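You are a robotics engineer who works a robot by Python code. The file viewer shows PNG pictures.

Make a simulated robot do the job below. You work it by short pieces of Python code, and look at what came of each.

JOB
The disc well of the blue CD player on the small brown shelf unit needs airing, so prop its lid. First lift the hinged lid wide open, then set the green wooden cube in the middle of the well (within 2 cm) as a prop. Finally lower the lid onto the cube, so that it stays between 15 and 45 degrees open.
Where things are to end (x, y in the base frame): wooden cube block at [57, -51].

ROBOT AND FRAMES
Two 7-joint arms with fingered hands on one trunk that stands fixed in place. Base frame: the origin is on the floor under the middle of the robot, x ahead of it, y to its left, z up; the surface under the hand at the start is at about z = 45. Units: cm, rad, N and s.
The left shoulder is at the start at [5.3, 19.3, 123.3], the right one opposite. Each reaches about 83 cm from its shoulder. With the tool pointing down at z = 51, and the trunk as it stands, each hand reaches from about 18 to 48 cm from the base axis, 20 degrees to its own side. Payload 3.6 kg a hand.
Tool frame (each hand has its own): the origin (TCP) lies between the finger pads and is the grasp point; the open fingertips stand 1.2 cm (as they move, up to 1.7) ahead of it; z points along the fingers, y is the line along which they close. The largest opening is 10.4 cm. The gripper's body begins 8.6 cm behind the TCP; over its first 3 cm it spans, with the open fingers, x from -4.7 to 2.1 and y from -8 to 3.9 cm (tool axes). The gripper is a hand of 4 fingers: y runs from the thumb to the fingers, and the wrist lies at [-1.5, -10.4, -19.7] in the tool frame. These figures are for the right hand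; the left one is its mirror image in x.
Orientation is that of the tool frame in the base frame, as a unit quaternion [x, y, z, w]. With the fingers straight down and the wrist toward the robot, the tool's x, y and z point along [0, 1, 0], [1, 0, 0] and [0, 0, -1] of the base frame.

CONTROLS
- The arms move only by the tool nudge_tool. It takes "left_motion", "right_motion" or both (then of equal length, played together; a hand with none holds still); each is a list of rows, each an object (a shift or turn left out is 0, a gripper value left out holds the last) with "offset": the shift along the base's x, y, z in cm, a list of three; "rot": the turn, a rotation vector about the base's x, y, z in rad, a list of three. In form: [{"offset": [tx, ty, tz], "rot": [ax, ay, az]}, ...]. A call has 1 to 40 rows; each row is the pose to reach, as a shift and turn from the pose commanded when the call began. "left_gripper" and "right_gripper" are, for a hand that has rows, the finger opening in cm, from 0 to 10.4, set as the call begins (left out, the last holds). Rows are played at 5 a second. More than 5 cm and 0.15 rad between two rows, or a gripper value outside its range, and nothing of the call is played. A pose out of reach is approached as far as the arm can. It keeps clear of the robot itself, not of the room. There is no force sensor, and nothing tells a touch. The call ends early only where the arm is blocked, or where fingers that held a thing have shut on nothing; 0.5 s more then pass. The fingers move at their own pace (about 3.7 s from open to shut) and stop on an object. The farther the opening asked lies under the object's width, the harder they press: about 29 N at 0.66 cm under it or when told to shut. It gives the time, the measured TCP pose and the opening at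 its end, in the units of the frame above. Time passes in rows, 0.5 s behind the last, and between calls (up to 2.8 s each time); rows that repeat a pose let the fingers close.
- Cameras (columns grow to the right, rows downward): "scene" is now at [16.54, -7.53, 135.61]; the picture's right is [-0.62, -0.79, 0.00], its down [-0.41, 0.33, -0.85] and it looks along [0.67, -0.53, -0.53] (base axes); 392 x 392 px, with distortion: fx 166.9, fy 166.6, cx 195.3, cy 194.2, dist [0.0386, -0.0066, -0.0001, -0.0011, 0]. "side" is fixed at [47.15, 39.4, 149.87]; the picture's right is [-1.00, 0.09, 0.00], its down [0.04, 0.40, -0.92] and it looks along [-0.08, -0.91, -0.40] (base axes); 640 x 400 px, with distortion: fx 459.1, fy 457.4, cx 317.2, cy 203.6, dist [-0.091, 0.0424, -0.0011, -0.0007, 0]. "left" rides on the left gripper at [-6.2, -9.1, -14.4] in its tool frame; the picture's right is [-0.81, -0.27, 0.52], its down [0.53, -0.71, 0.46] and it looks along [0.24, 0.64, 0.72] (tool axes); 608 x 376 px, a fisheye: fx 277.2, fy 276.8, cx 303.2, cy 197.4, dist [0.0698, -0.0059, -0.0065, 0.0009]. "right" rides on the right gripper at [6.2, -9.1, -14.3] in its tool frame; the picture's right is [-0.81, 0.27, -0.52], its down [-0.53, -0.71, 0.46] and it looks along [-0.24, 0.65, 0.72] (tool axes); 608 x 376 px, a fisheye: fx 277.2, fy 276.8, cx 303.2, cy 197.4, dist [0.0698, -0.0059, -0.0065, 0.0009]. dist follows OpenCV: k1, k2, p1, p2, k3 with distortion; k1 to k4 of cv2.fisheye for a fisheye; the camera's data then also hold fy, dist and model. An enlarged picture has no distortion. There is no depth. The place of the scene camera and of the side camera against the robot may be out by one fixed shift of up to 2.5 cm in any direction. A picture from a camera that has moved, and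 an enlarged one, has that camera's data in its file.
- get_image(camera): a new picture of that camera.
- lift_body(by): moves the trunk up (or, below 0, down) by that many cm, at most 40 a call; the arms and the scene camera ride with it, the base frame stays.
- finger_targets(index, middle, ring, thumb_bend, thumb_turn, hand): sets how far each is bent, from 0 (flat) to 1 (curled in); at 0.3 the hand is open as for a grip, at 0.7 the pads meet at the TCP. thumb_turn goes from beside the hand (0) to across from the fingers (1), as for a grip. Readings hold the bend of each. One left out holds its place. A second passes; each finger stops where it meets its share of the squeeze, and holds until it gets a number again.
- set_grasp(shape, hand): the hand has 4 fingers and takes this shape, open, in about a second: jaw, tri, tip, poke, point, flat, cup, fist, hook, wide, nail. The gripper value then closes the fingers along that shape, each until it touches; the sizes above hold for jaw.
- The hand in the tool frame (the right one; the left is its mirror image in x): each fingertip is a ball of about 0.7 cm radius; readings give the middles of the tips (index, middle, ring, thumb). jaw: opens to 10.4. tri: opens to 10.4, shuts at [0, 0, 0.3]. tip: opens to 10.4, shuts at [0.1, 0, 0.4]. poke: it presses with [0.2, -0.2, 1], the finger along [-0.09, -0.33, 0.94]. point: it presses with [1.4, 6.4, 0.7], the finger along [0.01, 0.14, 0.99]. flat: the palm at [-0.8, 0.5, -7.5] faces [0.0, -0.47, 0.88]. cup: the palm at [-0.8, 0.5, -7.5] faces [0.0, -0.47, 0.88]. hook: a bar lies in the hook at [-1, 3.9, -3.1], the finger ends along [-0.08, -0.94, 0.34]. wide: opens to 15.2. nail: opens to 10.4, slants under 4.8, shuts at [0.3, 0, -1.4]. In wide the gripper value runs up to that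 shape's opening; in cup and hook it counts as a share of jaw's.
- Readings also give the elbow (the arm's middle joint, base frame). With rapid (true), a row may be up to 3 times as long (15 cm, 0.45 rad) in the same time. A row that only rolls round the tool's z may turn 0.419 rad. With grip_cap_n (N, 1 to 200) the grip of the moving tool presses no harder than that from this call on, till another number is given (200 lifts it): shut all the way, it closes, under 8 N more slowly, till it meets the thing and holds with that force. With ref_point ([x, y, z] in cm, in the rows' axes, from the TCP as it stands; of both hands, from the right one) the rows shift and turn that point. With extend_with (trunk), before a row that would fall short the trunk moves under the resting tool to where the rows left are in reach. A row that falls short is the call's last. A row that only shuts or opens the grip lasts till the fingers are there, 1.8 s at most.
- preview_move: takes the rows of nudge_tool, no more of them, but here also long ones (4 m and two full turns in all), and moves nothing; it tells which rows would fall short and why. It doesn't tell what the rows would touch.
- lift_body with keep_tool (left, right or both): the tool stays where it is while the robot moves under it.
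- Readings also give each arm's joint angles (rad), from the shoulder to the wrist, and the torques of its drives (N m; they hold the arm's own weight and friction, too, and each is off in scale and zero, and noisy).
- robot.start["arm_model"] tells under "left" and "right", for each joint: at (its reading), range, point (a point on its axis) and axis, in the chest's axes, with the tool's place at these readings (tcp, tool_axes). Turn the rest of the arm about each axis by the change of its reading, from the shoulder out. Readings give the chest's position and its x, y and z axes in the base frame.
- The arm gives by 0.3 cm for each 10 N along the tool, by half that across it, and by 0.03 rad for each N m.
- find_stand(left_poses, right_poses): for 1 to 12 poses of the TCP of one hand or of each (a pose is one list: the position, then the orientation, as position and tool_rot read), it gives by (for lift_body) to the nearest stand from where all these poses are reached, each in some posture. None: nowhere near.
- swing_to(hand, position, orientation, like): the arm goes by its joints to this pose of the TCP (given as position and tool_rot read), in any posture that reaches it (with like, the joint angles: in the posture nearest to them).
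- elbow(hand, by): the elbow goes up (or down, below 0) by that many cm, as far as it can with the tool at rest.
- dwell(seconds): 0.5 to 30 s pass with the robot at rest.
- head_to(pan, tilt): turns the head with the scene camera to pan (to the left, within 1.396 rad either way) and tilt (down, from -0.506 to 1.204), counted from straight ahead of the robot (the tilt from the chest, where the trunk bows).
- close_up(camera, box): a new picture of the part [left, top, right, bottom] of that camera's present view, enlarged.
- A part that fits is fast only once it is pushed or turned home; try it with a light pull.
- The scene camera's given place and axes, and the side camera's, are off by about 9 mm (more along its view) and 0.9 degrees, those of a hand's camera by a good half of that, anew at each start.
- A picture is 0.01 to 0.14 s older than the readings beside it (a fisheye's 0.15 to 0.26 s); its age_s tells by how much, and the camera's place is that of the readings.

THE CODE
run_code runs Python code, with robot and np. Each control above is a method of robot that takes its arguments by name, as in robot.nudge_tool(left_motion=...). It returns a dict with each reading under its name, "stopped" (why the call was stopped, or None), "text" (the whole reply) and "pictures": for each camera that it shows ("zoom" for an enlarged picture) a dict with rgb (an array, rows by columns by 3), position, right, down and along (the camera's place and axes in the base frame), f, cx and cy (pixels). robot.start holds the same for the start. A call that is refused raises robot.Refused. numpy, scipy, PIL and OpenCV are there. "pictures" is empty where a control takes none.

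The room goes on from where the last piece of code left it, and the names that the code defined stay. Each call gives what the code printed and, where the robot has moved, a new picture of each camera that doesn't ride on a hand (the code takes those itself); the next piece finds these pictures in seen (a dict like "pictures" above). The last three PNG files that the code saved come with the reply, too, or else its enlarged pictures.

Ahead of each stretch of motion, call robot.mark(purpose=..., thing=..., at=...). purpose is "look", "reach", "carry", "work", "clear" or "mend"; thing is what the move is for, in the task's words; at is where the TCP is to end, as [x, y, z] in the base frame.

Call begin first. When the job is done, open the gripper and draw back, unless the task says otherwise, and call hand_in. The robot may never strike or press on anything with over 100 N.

Request:
begin()

```text
The code runs in /workdir/runs/start0.
t: 0.0
left_position: [41.94, -3.1, 135.32]
left_tool_rot: [0.707, 0.707, 0.001, 0.0]
left_width: 10.36
left_shape: jaw
left_bend: [0.3, 0.3, 0.3, 0.3, 0.97]
left_fingertips: [[-0.64, 5.75, 0.28], [1.04, 5.88, 0.41], [2.79, 5.97, -0.06], [0.01, -5.9, 0.22]]
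left_joint angles: [2.674, 0.274, -1.365, 1.595, 1.653, -1.796, 1.339]
left_joint torques: [10.48, 1.68, 4.8, -2.7, -0.43, 0.13, 0.01]
left_elbow: [28.25, 25.33, 144.23]
right_position: [24.43, -34.22, 136.51]
right_tool_rot: [0.707, 0.708, 0.0, 0.0]
right_width: 10.33
right_shape: jaw
right_bend: [0.3, 0.3, 0.3, 0.3, 0.97]
right_fingertips: [[0.56, 5.83, 0.29], [-1.05, 5.91, 0.47], [-2.8, 5.92, 0.02], [0.08, -5.93, 0.22]]
right_joint angles: [0.986, 1.873, 0.562, 1.984, -1.061, 1.89, -2.552]
right_joint torques: [1.4, 8.56, 3.34, -3.05, -0.38, -0.61, 0.05]
right_elbow: [1.15, -48.75, 133.47]
trunk travel left (down, up): [-46.1, 7.5]
chest position: [3.5, 0.02, 124.13]
chest axes: [[0.9287, 0.0002, -0.3708], [-0.0002, 1.0, 0.0], [0.3708, 0.0001, 0.9287]]
head pan, tilt: [-0.668, 0.555]
at 0 s; pictures: scene, side
```

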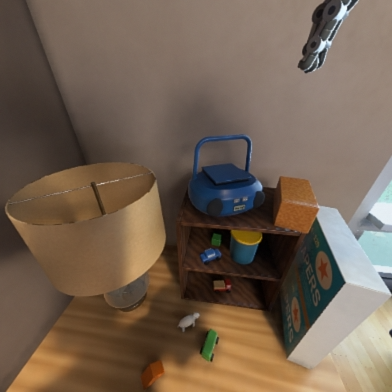

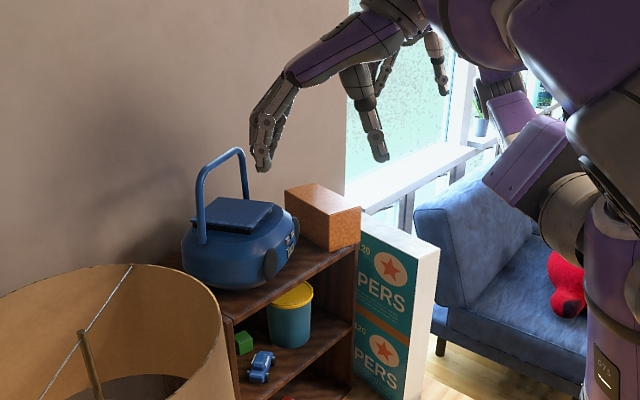

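```python
from PIL import Image
import json
print(robot.start.keys())
print(robot.start['arm_model'])
for k,p in robot.start['pictures'].items():
    print(k,{a:b for a,b in p.items() if a!='rgb'})
def save(p,name): Image.fromarray(np.asarray(p['rgb']).astype(np.uint8)).save(name)
z1=robot.close_up(camera='scene',box=[170,120,290,240])['pictures']['zoom']
z2=robot.close_up(camera='side',box=[170,135,330,295])['pictures']['zoom']
z3=robot.close_up(camera='scene',box=[170,200,290,320])['pictures']['zoom']
save(z1,'z1.png');save(z2,'z2.png');save(z3,'z3.png')
for p in (z1,z2,z3): print(p['rgb'].shape,{a:b for a,b in p.items() if a!='rgb'})
```

```text
dict_keys(['stopped', 'text', 't', 'left_position', 'left_tool_rot', 'left_width', 'left_shape', 'left_bend', 'left_fingertips', 'left_joint angles', 'left_joint torques', 'left_elbow', 'right_position', 'right_tool_rot', 'right_width', 'right_shape', 'right_bend', 'right_fingertips', 'right_joint angles', 'right_joint torques', 'right_elbow', 'trunk travel left (down, up)', 'chest position', 'chest axes', 'head pan, tilt', 'pictures', 'arm_model'])
{'left': {'at': [2.67297, 0.27419, -1.36485, 1.59523, 1.65213, -1.79525, 1.33797], 'range': [[-1.15192, 2.96706], [-0.40143, 2.56563], [-2.56563, 2.56563], [0.03491, 2.51327], [-2.86234, 2.86234], [-2.00713, 2.00713], [-3.00197, 3.00197]], 'point': [[2.0, 12.46, 0.0], [2.0, 19.26, 0.0], [6.07, 21.79, 8.04], [15.38, 24.96, 27.76], [15.96, 16.94, 33.12], [14.53, -1.64, 39.15], [19.23, -1.64, 36.29]], 'axis': [[0.0, -1.0, 0.0], [-0.8922, 0.0, 0.4516], [-0.4347, -0.2707, -0.8589], [0.8984, -0.1969, -0.3926], [0.0734, 0.9486, -0.3077], [-0.5045, -0.2308, -0.832], [-0.855, -0.0001, 0.5186]], 'slides': [False, False, False, False, False, False, False], 'tcp': [31.54, -3.14, 24.7], 'tool_axes':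 [[-0.0002, 1.0, -0.0001], [0.9287, 0.0002, 0.3708], [0.3708, 0.0, -0.9287]]}, 'right': {'at': [0.98594, 1.87291, 0.562, 1.98461, -1.06116, 1.89054, -2.55132], 'range': [[-1.15192, 2.96706], [-0.40143, 2.56563], [-2.56563, 2.56563], [0.03491, 2.51327], [-2.86234, 2.86234], [-2.00713, 2.00713], [-3.00197, 3.00197]], 'point': [[2.0, -12.46, 0.0], [2.0, -19.26, 0.0], [-0.32, -28.2, 1.54], [-5.62, -48.59, 8.0], [-4.94, -46.07, 17.31], [-2.22, -35.71, 33.7], [2.49, -35.71, 30.86]], 'axis': [[0.0, -1.0, 0.0], [-0.5521, 0.0, -0.8338], [-0.2481, -0.9547, 0.1642], [-0.9678, 0.2518, 0.0018], [0.1392, 0.529, 0.8371], [-0.289, 0.8302, -0.4766], [0.8554, 0.0005, -0.5179]], 'slides': [False, False, False, False, False, False, False], 'tcp': [14.8, -34.21, 19.27], 'tool_axes': [[-0.0009, 1.0, -0.0005], [0.9284, 0.001, 0.3715], [0.3715, -0.0002, -0.9284]]}}
scene {'position': array([ 16.54,  -7.53, 135.61]), 'right': array([-0.6191, -0.7853,  0.    ]), 'down': array([-0.414 ,  0.3264, -0.8498]), 'along': array([ 0.6673, -0.5261, -0.5272]), 'f': 166.9, 'cx': 195.3, 'cy': 194.2, 'fy': 166.6, 'dist': array([ 0.0386, -0.0066, -0.0001, -0.0011,  0.    ]), 'model': 'radial', 'age_s': 0.024}
right {'position': array([ 15.07, -27.93, 150.89]), 'right': array([ 0.2747, -0.8101,  0.518 ]), 'down': array([-0.7118, -0.5335, -0.4569]), 'along': array([ 0.6465, -0.2432, -0.7232]), 'f': 277.2, 'cx': 303.2, 'cy': 197.4, 'fy': 276.8, 'dist': array([ 0.0698, -0.0059, -0.0065,  0.0009]), 'model': 'fisheye', 'age_s': 0.196}
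left {'position': array([ 32.94,  -9.37, 149.69]), 'right': array([-0.2761, -0.8097, -0.5178]), 'down': array([-0.7128,  0.5339, -0.4548]), 'along': array([ 0.6447,  0.2435, -0.7246]), 'f': 277.2, 'cx': 303.2, 'cy': 197.4, 'fy': 276.8, 'dist': array([ 0.0698, -0.0059, -0.0065,  0.0009]), 'model': 'fisheye', 'age_s': 0.164}
side {'position': array([ 47.15,  39.4 , 149.87]), 'right': array([-0.9958,  0.0913,  0.    ]), 'down': array([ 0.0367,  0.4006, -0.9155]), 'along': array([-0.0836, -0.9117, -0.4023]), 'f': 459.1, 'cx': 317.2, 'cy': 203.6, 'fy': 457.4, 'dist': array([-0.091 ,  0.0424, -0.0011, -0.0007,  0.    ]), 'model': 'radial', 'age_s': 0.022}
(392, 392, 3) {'position': array([ 16.54,  -7.53, 135.61]), 'right': array([-0.6191, -0.7853,  0.    ]), 'down': array([-0.414 ,  0.3264, -0.8498]), 'along': array([ 0.6673, -0.5261, -0.5272]), 'f': 548.2, 'cx': 83.4, 'cy': 241.9, 'age_s': 0.024}
(397, 640, 3) {'position': array([ 47.15,  39.4 , 149.87]), 'right': array([-0.9958,  0.0913,  0.    ]), 'down': array([ 0.0367,  0.4006, -0.9155]), 'along': array([-0.0836, -0.9117, -0.4023]), 'f': 1121.6, 'cx': 486.2, 'cy': 169.7, 'age_s': 0.022}
(392, 392, 3) {'position': array([ 16.54,  -7.53, 135.61]), 'right': array([-0.6191, -0.7853,  0.    ]), 'down': array([-0.414 ,  0.3264, -0.8498]), 'along': array([ 0.6673, -0.5261, -0.5272]), 'f': 549.7, 'cx': 83.0, 'cy': -17.1, 'age_s': 0.024}
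at 0 s; pictures: z1.png, z2.png, z3.png
```

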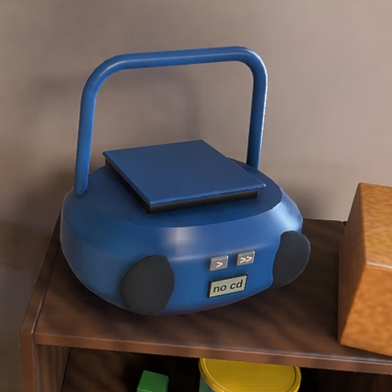

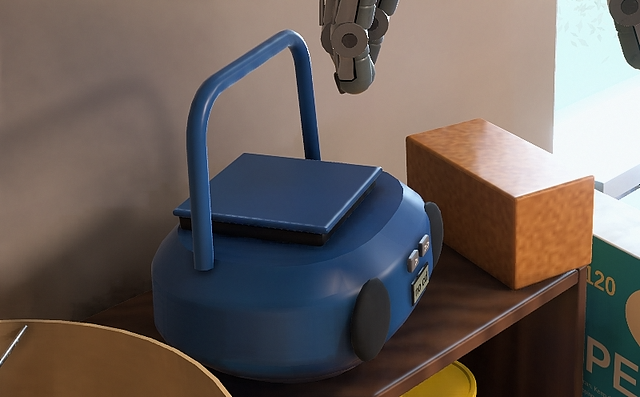

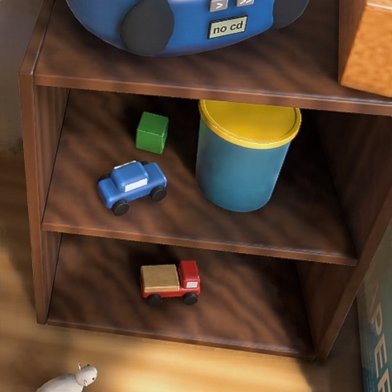

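```python
import cv2
from scipy.spatial.transform import Rotation as R
np.set_printoptions(precision=2,suppress=True)
def ray(p,u,v):
    fx=p['f'];fy=p.get('fy',fx)
    K=np.array([[fx,0,p['cx']],[0,fy,p['cy']],[0,0,1.]])
    pt=np.array([[[u,v]]],float)
    if p.get('model')=='fisheye':
        x,y=cv2.fisheye.undistortPoints(pt,K,np.array(p['dist'],float))[0,0]
    elif 'dist' in p:
        x,y=cv2.undistortPoints(pt,K,np.array(p['dist'],float))[0,0]
    else: x,y=(u-p['cx'])/fx,(v-p['cy'])/fy
    d=x*np.array(p['right'])+y*np.array(p['down'])+np.array(p['along'])
    return np.array(p['position'],float),d/np.linalg.norm(d)
def proj(p,X):
    X=np.atleast_2d(np.array(X,float))-p['position']
    c=np.stack([X@p['right'],X@p['down'],X@p['along']],1)
    fx=p['f'];fy=p.get('fy',fx)
    K=np.array([[fx,0,p['cx']],[0,fy,p['cy']],[0,0,1.]])
    if p.get('model')=='fisheye':
        return cv2.fisheye.projectPoints(c[None],np.zeros(3),np.zeros(3),K,np.array(p['dist'],float))[0].reshape(-1,2)
    return cv2.projectPoints(c,np.zeros(3),np.zeros(3),K,np.array(p.get('dist',np.zeros(5)),float))[0].reshape(-1,2)
def tri(*rays):
    A=np.zeros((3,3));b=np.zeros(3)
    for o,d in rays:
        M=np.eye(3)-np.outer(d,d);A+=M;b+=M@o
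    X=np.linalg.solve(A,b)
    return X,[float(np.linalg.norm(np.cross(X-o,d))) for o,d in rays]
def onz(p,u,v,z):
    o,d=ray(p,u,v);return o+d*(z-o[2])/d[2]
def zoom(cam,box,name=None,scale=1):
    p=robot.close_up(camera=cam,box=box)['pictures']['zoom']
    if name:
        im=Image.fromarray(np.asarray(p['rgb']).astype(np.uint8))
        if scale!=1: im=im.resize((int(im.width*scale),int(im.height*scale)),Image.BICUBIC)
        im.save(name)
    p=dict(p)
    if scale!=1:
        p['f']*=scale;p['cx']=(p['cx']+.5)*scale-.5;p['cy']=(p['cy']+.5)*scale-.5
        p['rgb']=np.array(im)
    return p
A1=zoom('scene',[193,148,259,214],'z1.png',2)
A2=zoom('side',[190,180,300,249],'z2.png',1.5)
A3=zoom('side',[210,300,320,399],'z3.png',1.5)
```

```text
at 0 s; pictures: z1.png, z2.png, z3.png
```

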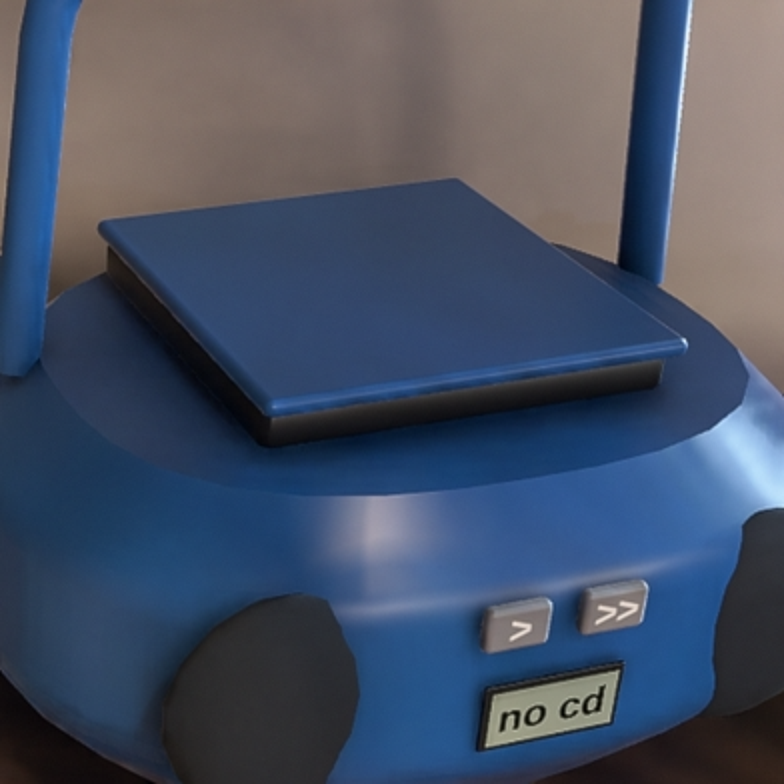

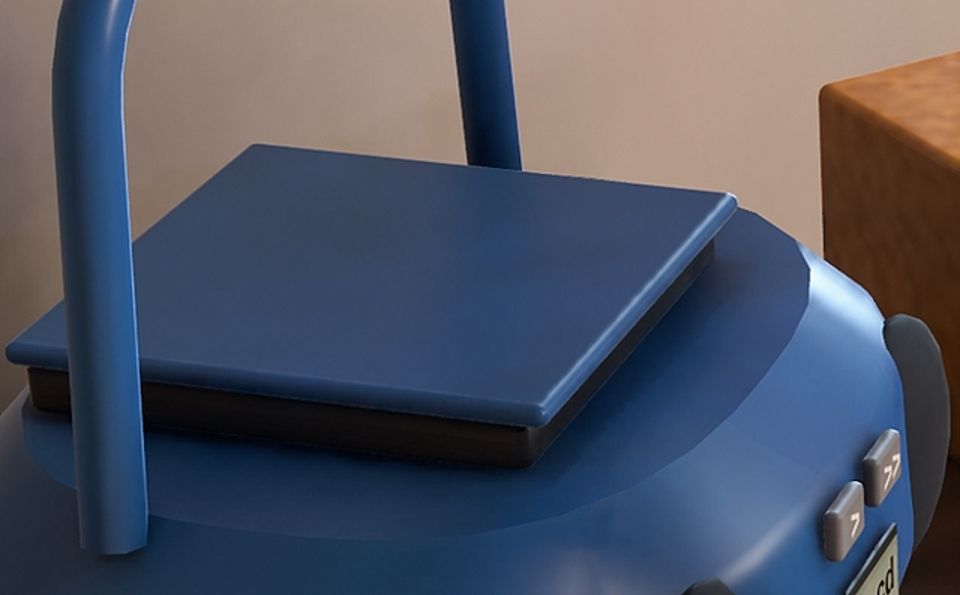

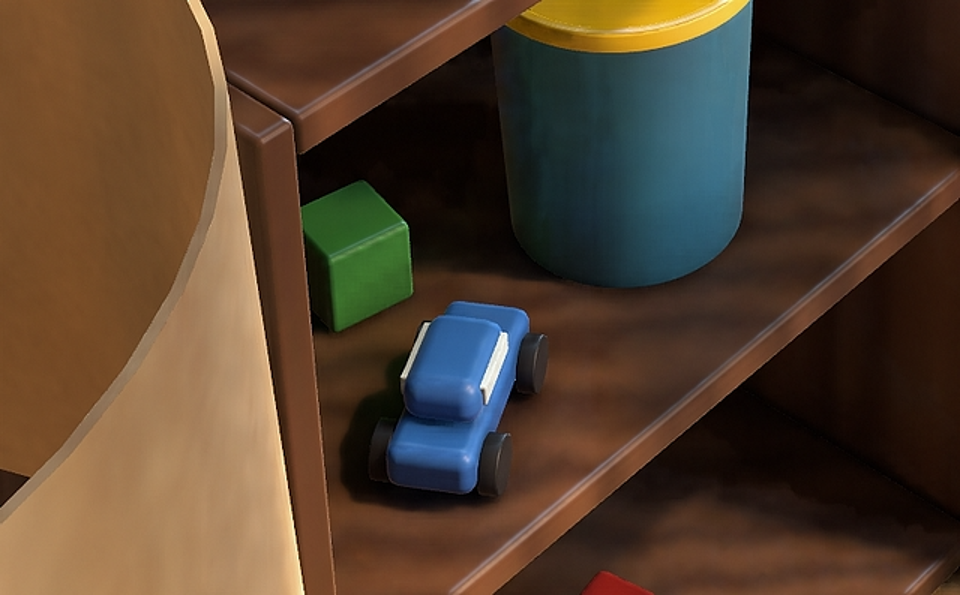

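```python
B1=zoom('scene',[185,215,251,281],'z1.png',2)
pr=robot.get_image(camera='right')['pictures']['right'];save(pr,'r.png')
pl=robot.get_image(camera='left')['pictures']['left'];save(pl,'l.png')
```

```text
at 0 s; pictures: z1.png, r.png, l.png
```

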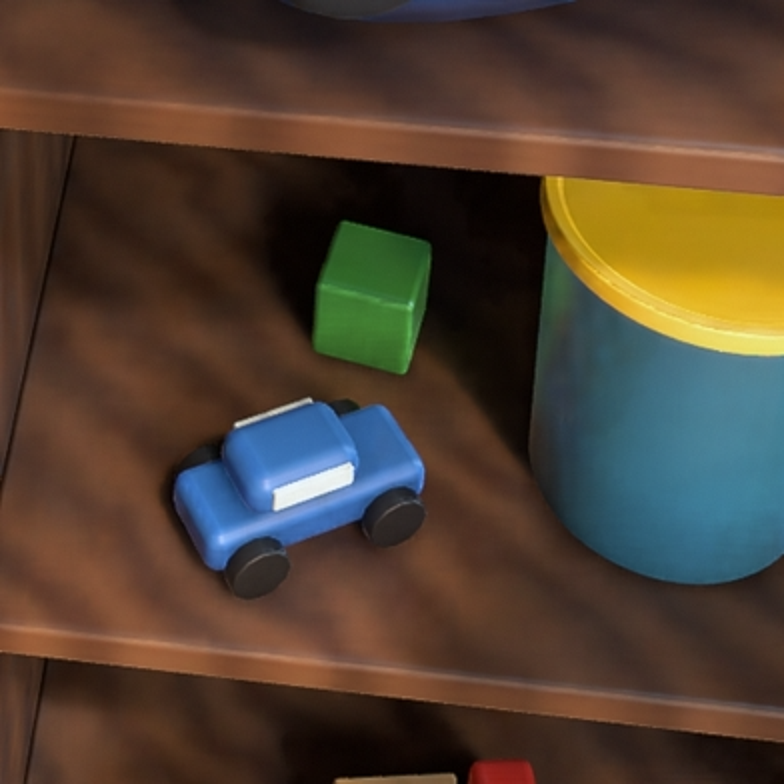

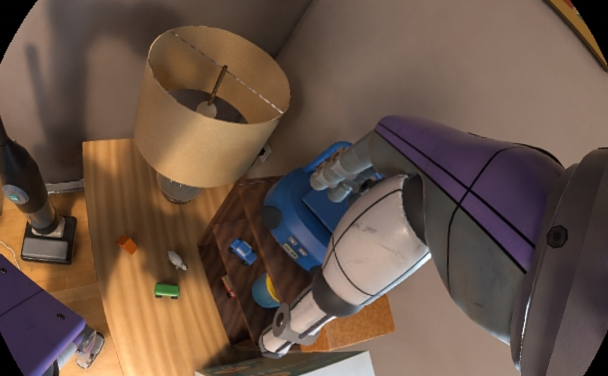

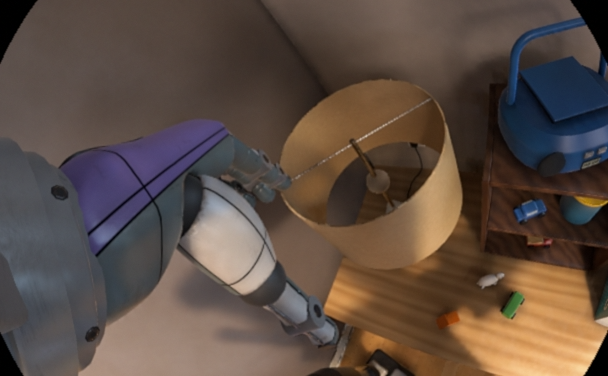

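```python
C1=zoom('left',[490,30,608,180],'z1.png',1.5)
C2=zoom('right',[215,150,355,290],'z2.png',1.5)
C3=zoom('left',[470,150,608,330],'z3.png',1.5)
# lid top corners
sc={'BL':(101,224),'FL':(270,406),'FR':(686,341),'BR':(457,179)}
sd={'BL':(8,347),'FL':(542,408),'FR':(735,196),'BR':(254,144)}
for k in sc:
    print(k,tri(ray(A1,*sc[k]),ray(A2,*sd[k])))
for a,b in [((317,286),(329,259)),((412,307),(408,223)),((431,242),(363,180)),((314,349),(335,332)),((405,375),(413,293))]:
    print(tri(ray(B1,*a),ray(A3,*b)))
```

```text
BL (array([ 66.05, -49.67, 108.23]), [0.42109059287837436, 0.4210905928783925])
FL (array([ 52.84, -45.12, 108.09]), [0.30341828943552196, 0.30341828943551324])
FR (array([ 48.2 , -58.82, 107.67]), [0.4922692457346065, 0.4922692457346097])
BR (array([ 61.49, -63.06, 107.96]), [0.5189954242600013, 0.5189954242599936])
(array([ 58.28, -50.91,  72.55]), [0.23296770107196973, 0.2329677010719738])
(array([ 55.1 , -53.38,  72.23]), [0.15786136404555304, 0.15786136404554205])
(array([ 57.28, -56.76,  72.03]), [0.08985251573492492, 0.08985251573492384])
(array([ 58.33, -51.06,  68.49]), [0.18774377394070532, 0.1877437739407263])
(array([ 55.05, -53.34,  68.29]), [0.24936955561408458, 0.24936955561408508])
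at 0 s; pictures: z1.png, z2.png, z3.png
```

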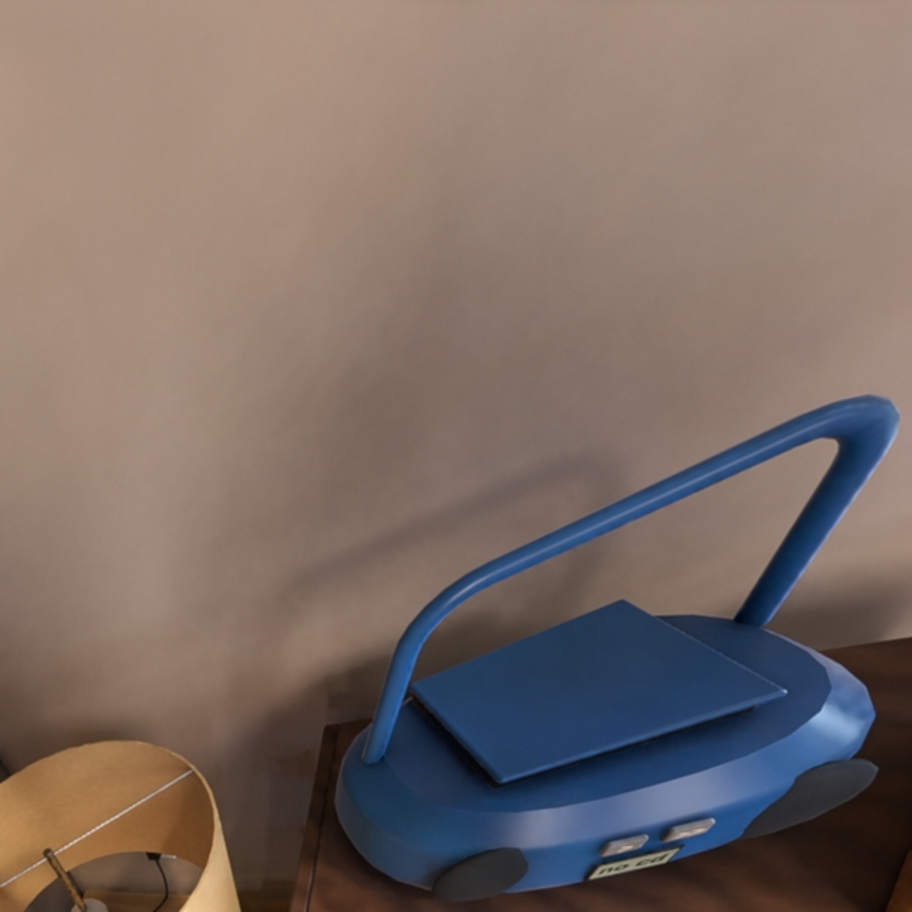

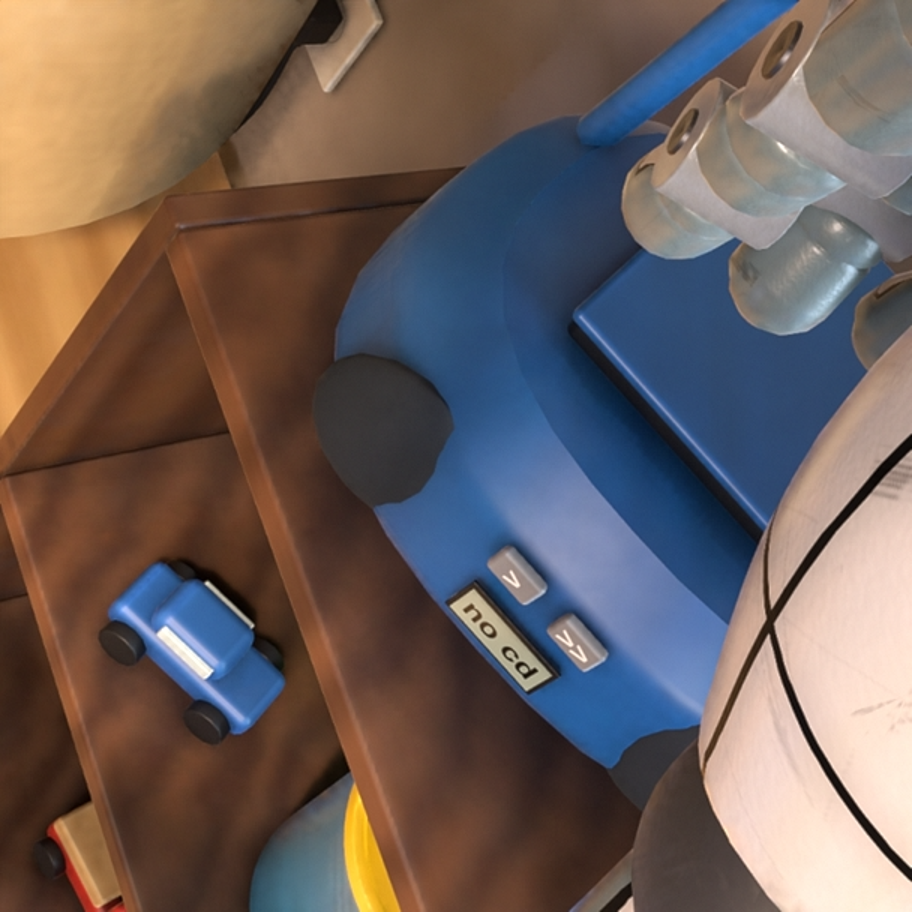

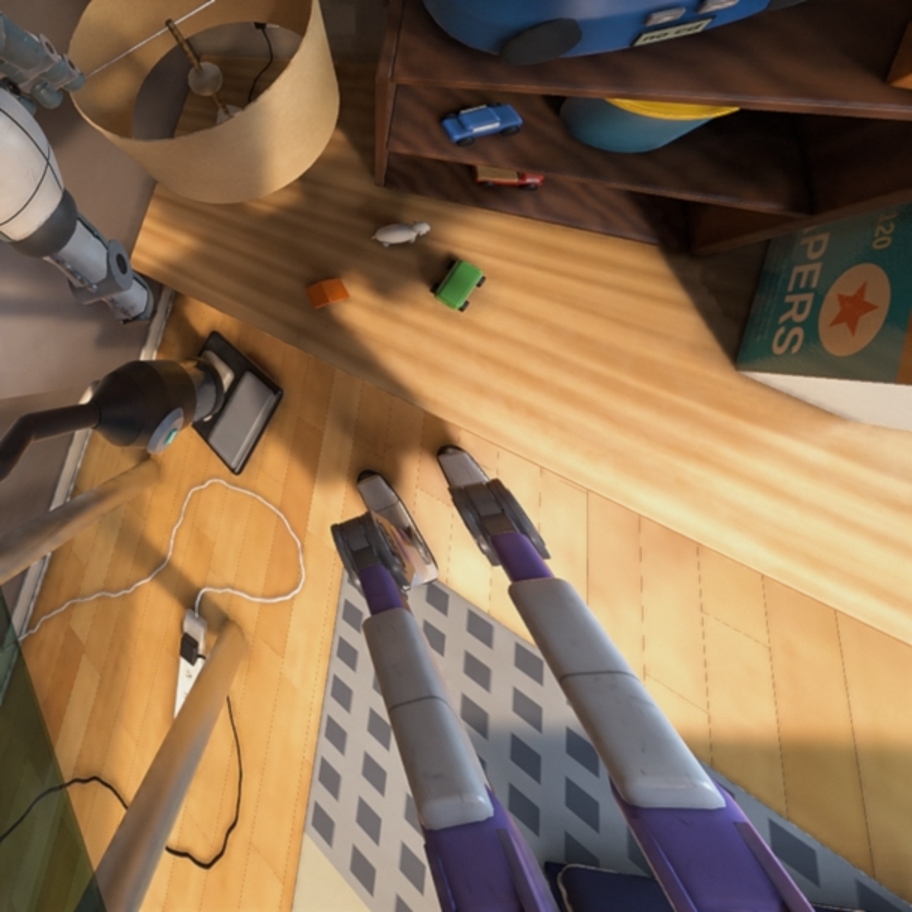

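```python
from PIL import ImageDraw
S=robot.start
def tips(r,h):
    return np.array(r[h+'_position'])+R.from_quat(r[h+'_tool_rot']).apply(np.array(r[h+'_fingertips']))
def overlay(p,X,name,rad=None,lines=None):
    im=Image.fromarray(np.asarray(p['rgb']).astype(np.uint8));d=ImageDraw.Draw(im)
    if len(X):
      for x,(u,v) in zip(X,proj(p,X)):
        r=3 if rad is None else rad*p['f']/((np.array(x)-p['position'])@p['along'])
        r=abs(r)
        d.ellipse([u-r,v-r,u+r,v+r],outline=(255,0,0))
    for L in (lines or []):
        d.line([tuple(q) for q in proj(p,L)],fill=(0,255,0))
    im.save(name)
print(tips(S,'left'),tips(S,'right'))
D1=zoom('side',[235,90,405,190],'z1.png',1.5);overlay(D1,tips(S,'left'),'z1.png',.7)
D2=zoom('side',[360,30,540,130],'z2.png',1.5);overlay(D2,tips(S,'right'),'z2.png',.7)
D3=zoom('scene',[280,0,370,90],'z3.png',2);overlay(D3,tips(S,'right')[:3],'z3.png',.7)
```

```text
[[ 47.69  -3.74 135.05]
 [ 47.82  -2.06 134.92]
 [ 47.91  -0.31 135.39]
 [ 36.04  -3.09 135.09]] [[ 30.26 -33.65 136.22]
 [ 30.34 -35.26 136.04]
 [ 30.35 -37.01 136.49]
 [ 18.5  -34.15 136.29]]
at 0 s; pictures: z1.png, z2.png, z3.png
```

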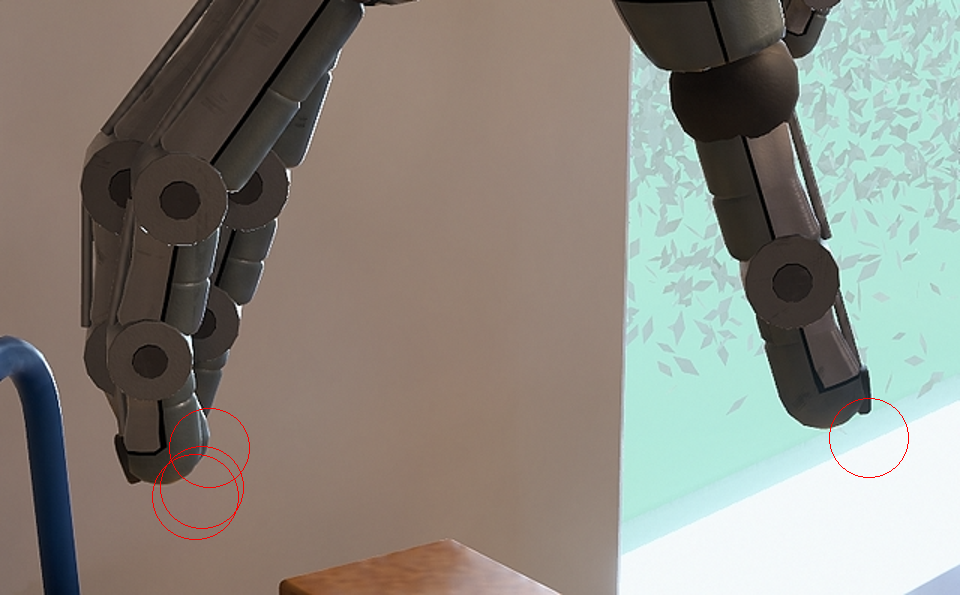

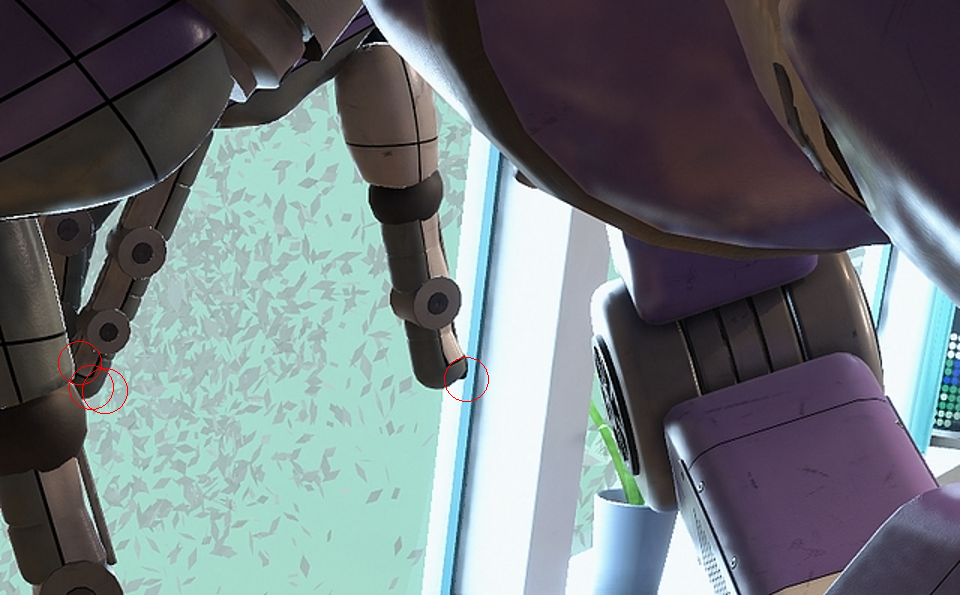

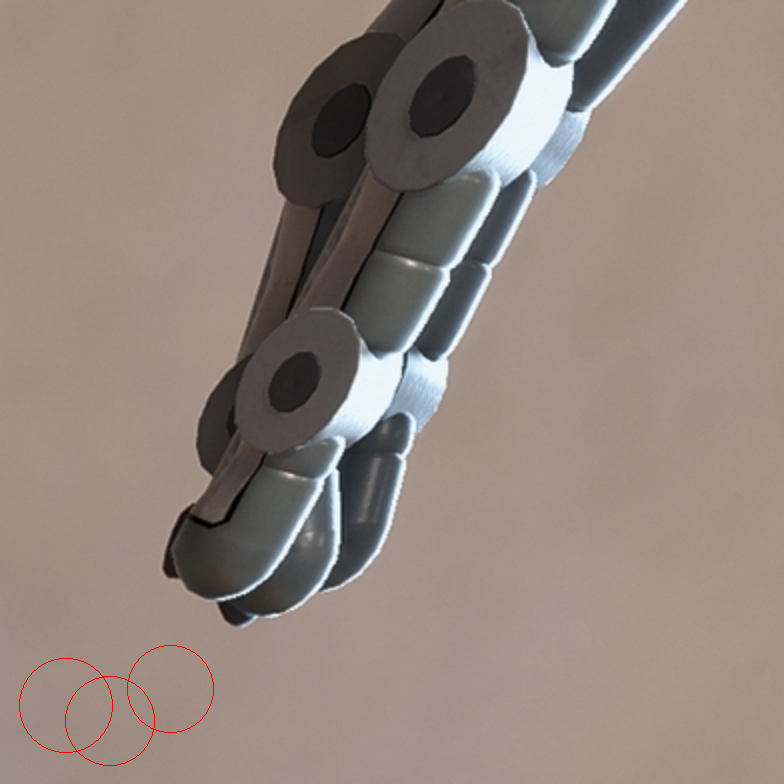

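```python
from scipy.optimize import least_squares
for p in (A1,B1,D3,z1,z3): p['cam']='scene'
for p in (A2,A3,D1,D2,z2): p['cam']='side'
for p in (C1,C3,pl): p['cam']='left'
for p in (C2,pr): p['cam']='right'
OBS={
'BL':[(A1,101,224),(A2,8,347),(C1,410,686)],
'FL':[(A1,270,406),(A2,542,408),(C1,498,778),(C2,576,316)],
'FR':[(A1,686,341),(A2,735,196),(C1,786,691)],
'BR':[(A1,457,179),(A2,254,144),(C1,622,600)],
'b1':[(A1,521,630),(A2,853,523),(C1,622,848),(C2,511,579)],
'b2':[(A1,618,609),(A2,891,472),(C1,690,830),(C2,572,647)],
'dTL':[(A1,490,693),(C2,474,586),(C1,598,867)],
'dTR':[(A1,620,665),(C2,555,674),(C1,680,848),(A2,894,528)],
'dBR':[(A1,611,720),(C2,528,691),(C1,667,861)],
'dBL':[(A1,481,750),(C2,448,603),(C1,588,879)],
'wr':[(B1,259,572),(A3,504,465),(C2,119,645)],
'wf':[(B1,393,520),(A3,541,364),(C2,204,724)],
'c1':[(B1,317,286),(A3,329,259)],'c2':[(B1,412,307),(A3,408,223)],'c3':[(B1,431,242),(A3,363,180)],
'c1b':[(B1,314,349),(A3,335,332)],'c2b':[(B1,405,375),(A3,413,293)],
'sh':[(C2,176,229),(A3,296,115),(z3,35,74),(z1,33,335)],
}
KNOWN=[(D1,822,387,tips(S,'left')[3]),(D1,166,443,tips(S,'left')[2]),(D2,438,366,tips(S,'right')[3]),(D3,222,552,tips(S,'right')[0]),(D3,272,570,tips(S,'right')[1])]
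CAMS=['scene','side','left','right']
CAL={c:np.zeros(6) for c in CAMS};CAL['shift']=np.zeros(3)
def corr(p,cal=None):
    cal=cal or CAL
    c=p['cam'];q=dict(p);e=cal[c]
    M=np.stack([p['right'],p['down'],p['along']],1)
    q['position']=np.array(p['position'])+M@e[:3]+(cal['shift'] if c in('scene','side') else 0)
    M2=M@R.from_rotvec(e[3:]).as_matrix()
    q['right'],q['down'],q['along']=M2.T
    return q
def bundle(OBS,KNOWN,verbose=True):
    names=list(OBS)
    X0=np.array([tri(*[ray(corr(p),u,v) for p,u,v in OBS[n]])[0] for n in names])
    def unpack(x):
        cal={c:x[6*i:6*i+6] for i,c in enumerate(CAMS)};cal['shift']=x[24:27]
        return cal,x[27:].reshape(-1,3)
    def rr(cal,p,u,v,X,sig):
        o,d=ray(corr(p,cal),u,v);w=X-o
        return (w-d*(w@d))/sig
    def res(x):
        cal,X=unpack(x);r=[]
        for c in CAMS:
            s=1 if c in('scene','side') else .6
            r+=[cal[c][:3]/(np.array([.45,.45,.7])*s),cal[c][3:]/(.0095*s)]
        r.append(cal['shift']/1.3)
        for n,Xn in zip(names,X):
            for p,u,v in OBS[n]: r.append(rr(cal,p,u,v,Xn,.1))
        for p,u,v,Xk in KNOWN: r.append(rr(cal,p,u,v,Xk,.15))
        return np.concatenate(r)
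    x0=np.concatenate([CAL[c] for c in CAMS]+[CAL['shift'],X0.ravel()])
    s=least_squares(res,x0)
    cal,X=unpack(s.x);CAL.update(cal)
    cov=np.linalg.inv(s.jac.T@s.jac);sdv=np.sqrt(np.diag(cov))[27:].reshape(-1,3)
    if verbose:
        print('cost',s.cost)
        for c in CAMS: print(c,cal[c][:3],np.degrees(cal[c][3:]))
        print(cal['shift'])
        for n,Xn,q in zip(names,X,sdv): print(n,Xn,q,np.round(tri(*[ray(corr(p),u,v) for p,u,v in OBS[n]])[1],2))
    return dict(zip(names,X))
P=bundle(OBS,KNOWN)
print(np.mean([P[k] for k in('BL','FL','FR','BR')],0))
```

```text
cost 26.73268507229342
scene [-0.37  0.09  1.49] [ 0.41 -0.14 -0.18]
side [ 0.61 -0.2  -0.5 ] [ 0.44 -0.1  -0.08]
left [ 0.25  0.3  -0.26] [0.15 0.12 0.39]
right [0.07 0.05 0.08] [-0.15 -0.3   0.14]
[ 0.06  1.36 -1.13]
BL [ 65.34 -46.89 108.27] [0.4  0.45 0.37] [0.07 0.03 0.06]
FL [ 52.36 -42.19 108.31] [0.28 0.35 0.32] [0.05 0.08 0.2  0.1 ]
FR [ 47.76 -54.81 108.27] [0.28 0.52 0.37] [0.03 0.06 0.03]
BR [ 60.78 -59.44 108.29] [0.4  0.6  0.41] [0.05 0.03 0.05]
b1 [ 45.02 -45.   103.48] [0.24 0.38 0.37] [0.05 0.01 0.05 0.02]
b2 [ 44.01 -47.97 103.45] [0.24 0.41 0.38] [0.06 0.11 0.13 0.08]
dTL [ 45.22 -44.45 101.5 ] [0.27 0.39 0.42] [0.04 0.05 0.07]
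dTR [ 43.86 -48.37 101.48] [0.25 0.42 0.4 ] [0.04 0.04 0.12 0.05]
dBR [ 43.81 -48.41  99.64] [0.26 0.43 0.45] [0.04 0.   0.04]
dBL [ 45.23 -44.47  99.6 ] [0.27 0.4  0.44] [0.08 0.03 0.1 ]
wr [ 50.57 -38.64  71.5 ] [0.36 0.45 0.76] [0.05 0.06 0.03]
wf [ 49.14 -44.05  71.49] [0.36 0.5  0.77] [0.11 0.09 0.08]
c1 [ 57.69 -47.83  74.2 ] [0.43 0.6  0.8 ] [0.08 0.08]
c2 [ 54.56 -50.04  74.09] [0.41 0.63 0.81] [0.01 0.01]
c3 [ 56.66 -53.25  73.94] [0.44 0.68 0.84] [0.02 0.02]
c1b [ 57.76 -48.    70.29] [0.45 0.62 0.86] [0.01 0.01]
c2b [ 54.54 -50.03  70.29] [0.42 0.65 0.87] [0.05 0.05]
sh [ 56.05 -29.93  95.12] [0.32 0.32 0.44] [0.15 0.14 0.22 0.2 ]
[ 56.56 -50.83 108.28]
at 0 s; pictures: none, as the robot has not moved
```

```python
def T(*obs): 
    X,e=tri(*[ray(corr(p),u,v) for p,u,v in obs]);return X,np.round(e,2)
LC=np.mean([P[k] for k in('BL','FL','FR','BR')],0)
U=(P['BL']-P['FL']+P['BR']-P['FR']);U[2]=0;U/=np.linalg.norm(U);V=np.cross([0,0,1],U);Z=np.array([0,0,1.])
print(U,V,np.degrees(np.arctan2(U[1],U[0])))
def loc(X): X=np.array(X)-[LC[0],LC[1],0];return np.stack([X@U,X@V,X@Z],-1)
def wor(a): a=np.array(a,float);return np.array([LC[0],LC[1],0])+a@np.stack([U,V,Z])
for k in('BL','FL','FR','BR','b1','b2'): print(k,loc(P[k]))
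for n,o in {'wBL':[(A1,108,272),(A2,31,406)],'wFL':[(A1,268,446),(A2,531,468)],'wFR':[(A1,661,386),(A2,714,259)],
 'hLbase':[(A1,20,365),(A2,113,545),(C1,373,757)],'hRbase':[(A1,640,280),(C1,750,620)],
 'hLtop':[(z1,100,72),(z2,205,97),(C1,432,613)],'hRtop':[(z1,254,59),(z2,294,39),(C1,868,420)],
 'boxTFL':[(z2,516,197),(z1,365,265)],'boxTBL':[(z2,407,136),(z1,360,183)],'boxBFL':[(z2,515,289),(z1,339,343)]}.items():
    X,e=T(*o);print(n,X,loc(X),e)
E1=zoom('side',[195,195,255,235],'z1.png',1.5);E1['cam']='side'
E2=zoom('side',[235,195,295,240],'z2.png',1.5);E2['cam']='side'
E3=zoom('scene',[196,158,232,194],'z3.png',2);E3['cam']='scene'
```

```text
[ 0.94 -0.34  0.  ] [ 0.34  0.94 -0.  ] -19.727220922867232
BL [  6.93   6.68 108.27]
FL [ -6.87   6.72 108.31]
FR [ -6.94  -6.72 108.27]
BR [  6.88  -6.68 108.29]
b1 [-12.83   1.6  103.48]
b2 [-12.78  -1.54 103.45]
wBL [ 65.01 -47.02 106.63] [  6.67   6.44 106.63] [0.04 0.04]
wFL [ 52.68 -42.59 106.66] [ -6.44   6.44 106.66] [0.07 0.07]
wFR [ 48.37 -54.9  106.46] [ -6.34  -6.59 106.46] [0.08 0.08]
hLbase [ 62.29 -41.12 105.88] [  2.12  11.07 105.88] [0.12 0.1  0.03]
hRbase [ 54.72 -62.48 105.79] [  2.2  -11.58 105.79] [0.02 0.02]
hLtop [ 60.94 -42.42 119.63] [  1.29   9.39 119.63] [0.2  0.31 0.18]
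hRtop [ 55.16 -59.88 119.18] [  1.74  -8.99 119.18] [0.13 0.23 0.32]
boxTFL [ 35.23 -54.   105.  ] [-19.   -10.18 105.  ] [0.09 0.09]
boxTBL [ 45.07 -71.2  104.78] [ -3.94 -23.05 104.78] [0.05 0.05]
boxBFL [ 35.25 -53.87  95.28] [-19.03 -10.05  95.28] [0.03 0.03]
at 0 s; pictures: z1.png, z2.png, z3.png
```

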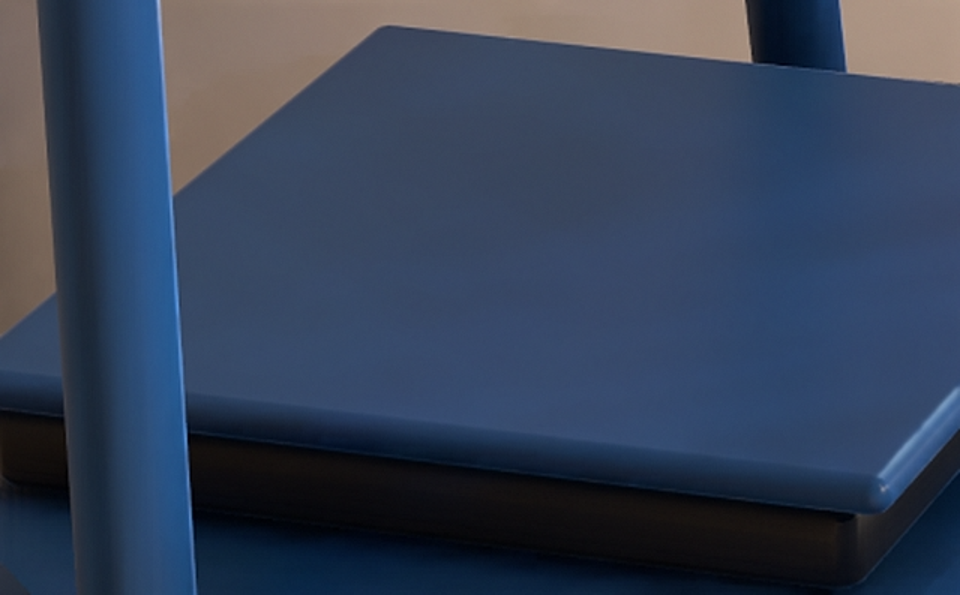

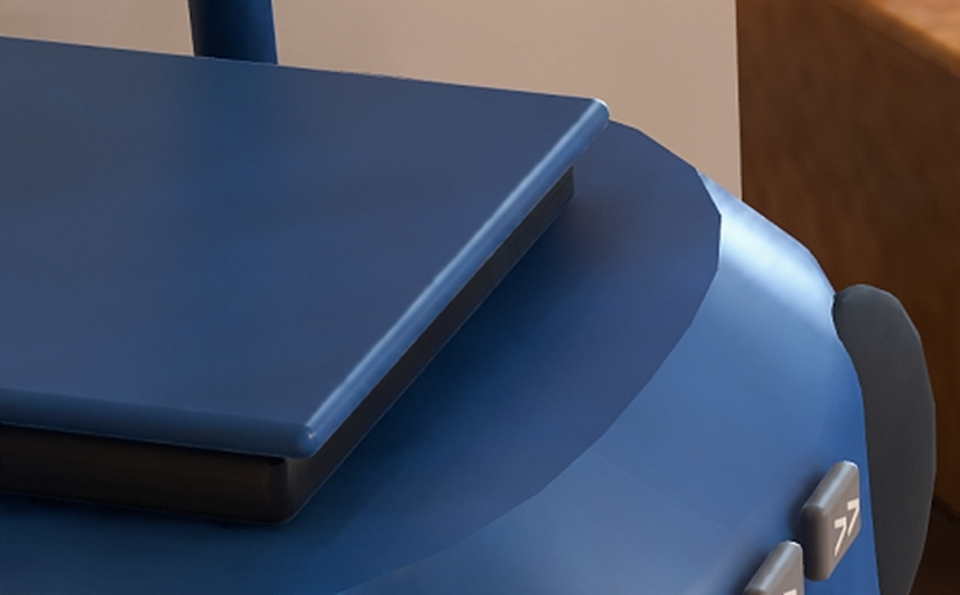

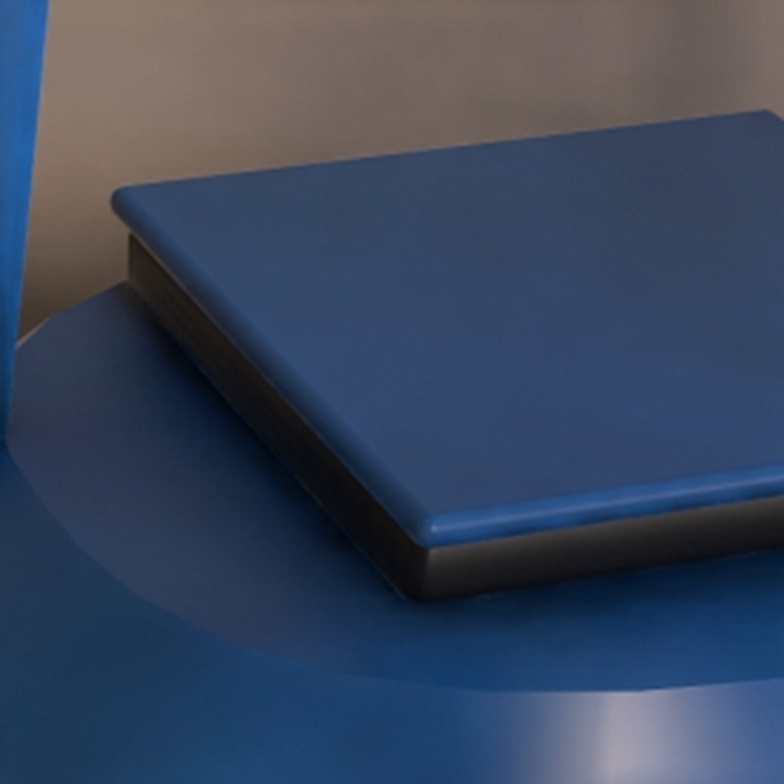

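```python
F1=zoom('scene',[186,125,262,201],'z1.png',2);F1['cam']='scene'
F2=zoom('side',[180,140,280,250],'z2.png',1.5);F2['cam']='side'
F3=zoom('left',[505,15,600,110],'z3.png',1.5);F3['cam']='left'
def onplane(p,u,v,X0,n):
    o,d=ray(corr(p),u,v);return o+d*((np.array(X0)-o)@n)/(d@n)
for uv in [(130,62),(180,56),(230,52)]:
    print(loc(onplane(z1,*uv,wor([2.15,0,0]),U)))
for uv in [(520,560),(660,495),(800,425)]:
    print(loc(onplane(C1,*uv,wor([2.15,0,0]),U)))
```

```text
[  2.15   5.7  119.97]
[  2.15  -0.01 120.17]
[  2.15  -6.05 120.18]
[  2.15   4.64 119.82]
[  2.15  -1.59 119.82]
[  2.15  -6.62 120.13]
at 0 s; pictures: z1.png, z2.png, z3.png
```

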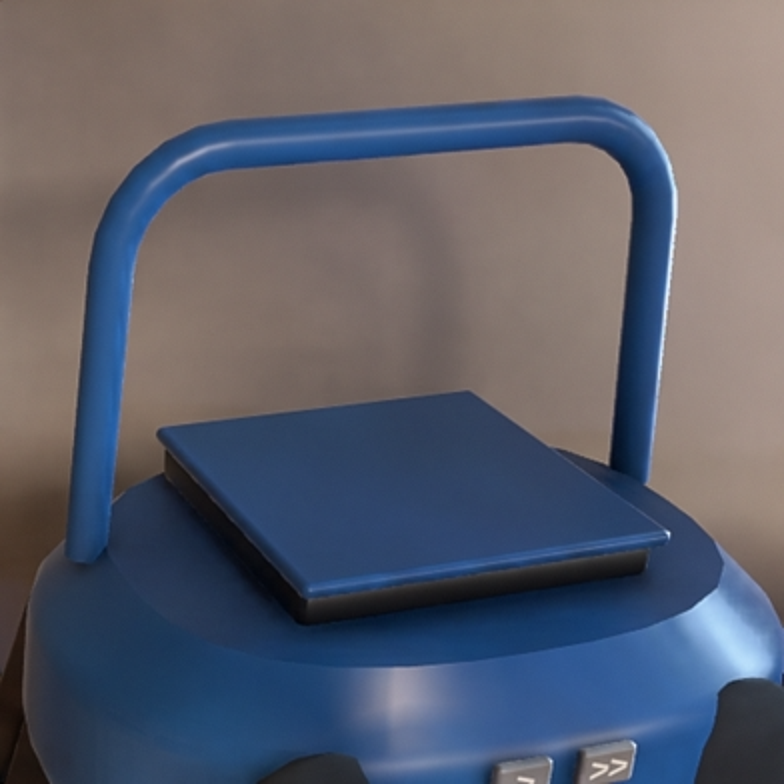

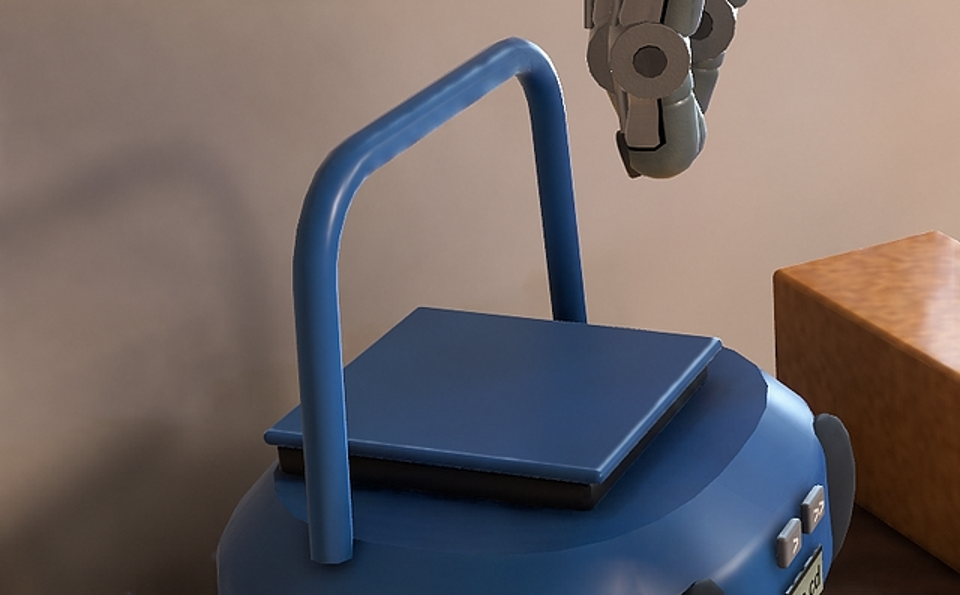

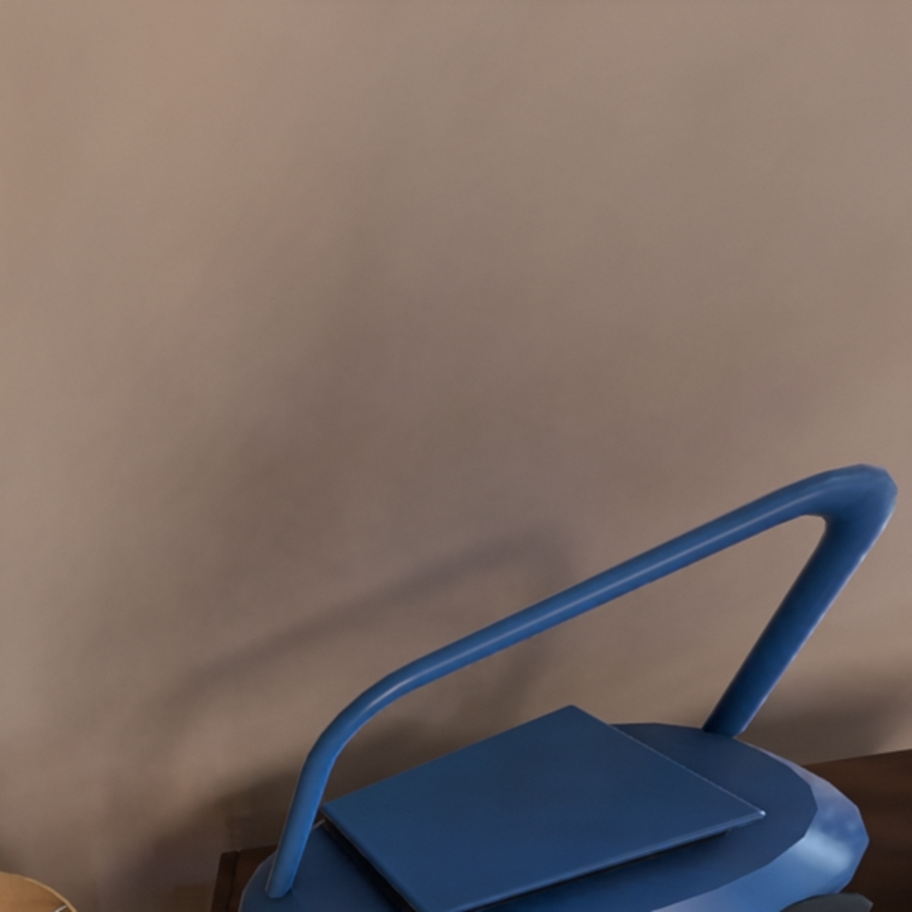

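```python
ps=dict(S['pictures']['scene']);ps['cam']='scene';pd=dict(S['pictures']['side']);pd['cam']='side'
G1=zoom('scene',[165,165,395,392],'z1.png',2.5);G1['cam']='scene'
G2=zoom('side',[200,170,460,399],'z2.png',1.6);G2['cam']='side'
def oz(p,u,v,z): return onz(corr(p),u,v,z)
print('shelf top front edge',oz(B1,0,92,95.2),oz(B1,783,152,95.2),oz(C2,176,229,95.2),oz(C2,418,905,95.2))
print('mid front edge',oz(B1,0,626,70.25),oz(B1,783,712,70.25),oz(A3,455,590,70.25),oz(A3,955,160,70.25))
print('jar base',[oz(B1,*q,70.25) for q in[(530,460),(580,540),(700,583),(780,560)]],[oz(A3,*q,70.25) for q in[(512,235),(560,275),(640,287),(742,220)]])
print('car roof',T((B1,265,478),(A3,472,405),(C2,164,612)),T((B1,350,445),(A3,497,325),(C2,222,665)))
AM=S['arm_model']
def fk(h,q,chest):
    m=AM[h];pts=np.array(m['point'],float);ax=np.array(m['axis'],float)
    Rm=np.eye(3);t=np.zeros(3);J=[];A=[]
    for i in range(7):
        J.append(Rm@pts[i]+t);A.append(Rm@ax[i])
        Ri=R.from_rotvec(ax[i]/np.linalg.norm(ax[i])*(q[i]-m['at'][i])).as_matrix()
        t=t+Rm@(pts[i]-Ri@pts[i]);Rm=Rm@Ri
    c,C=chest
    return c+C@(Rm@np.array(m['tcp'])+t),C@Rm@np.array(m['tool_axes']).T,c+np.array(J)@C.T,np.array(A)@C.T
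def chest_of(r): return np.array(r['chest position']),np.array(r['chest axes']).T
print(fk('right',S['right_joint angles'],chest_of(S)))
```

```text
Traceback (most recent call last):
  File "code9", line 3, in <module>
    G1=zoom('scene',[165,165,395,392],'z1.png',2.5);G1['cam']='scene'
  File "code2", line 33, in zoom
    p=robot.close_up(camera=cam,box=box)['pictures']['zoom']
      ~~~~~~~~~~~~~~^^^^^^^^^^^^^^^^^^^^
Refused: 395 is not a number from 0 to 392
at 0 s; pictures: none, as the robot has not moved
```

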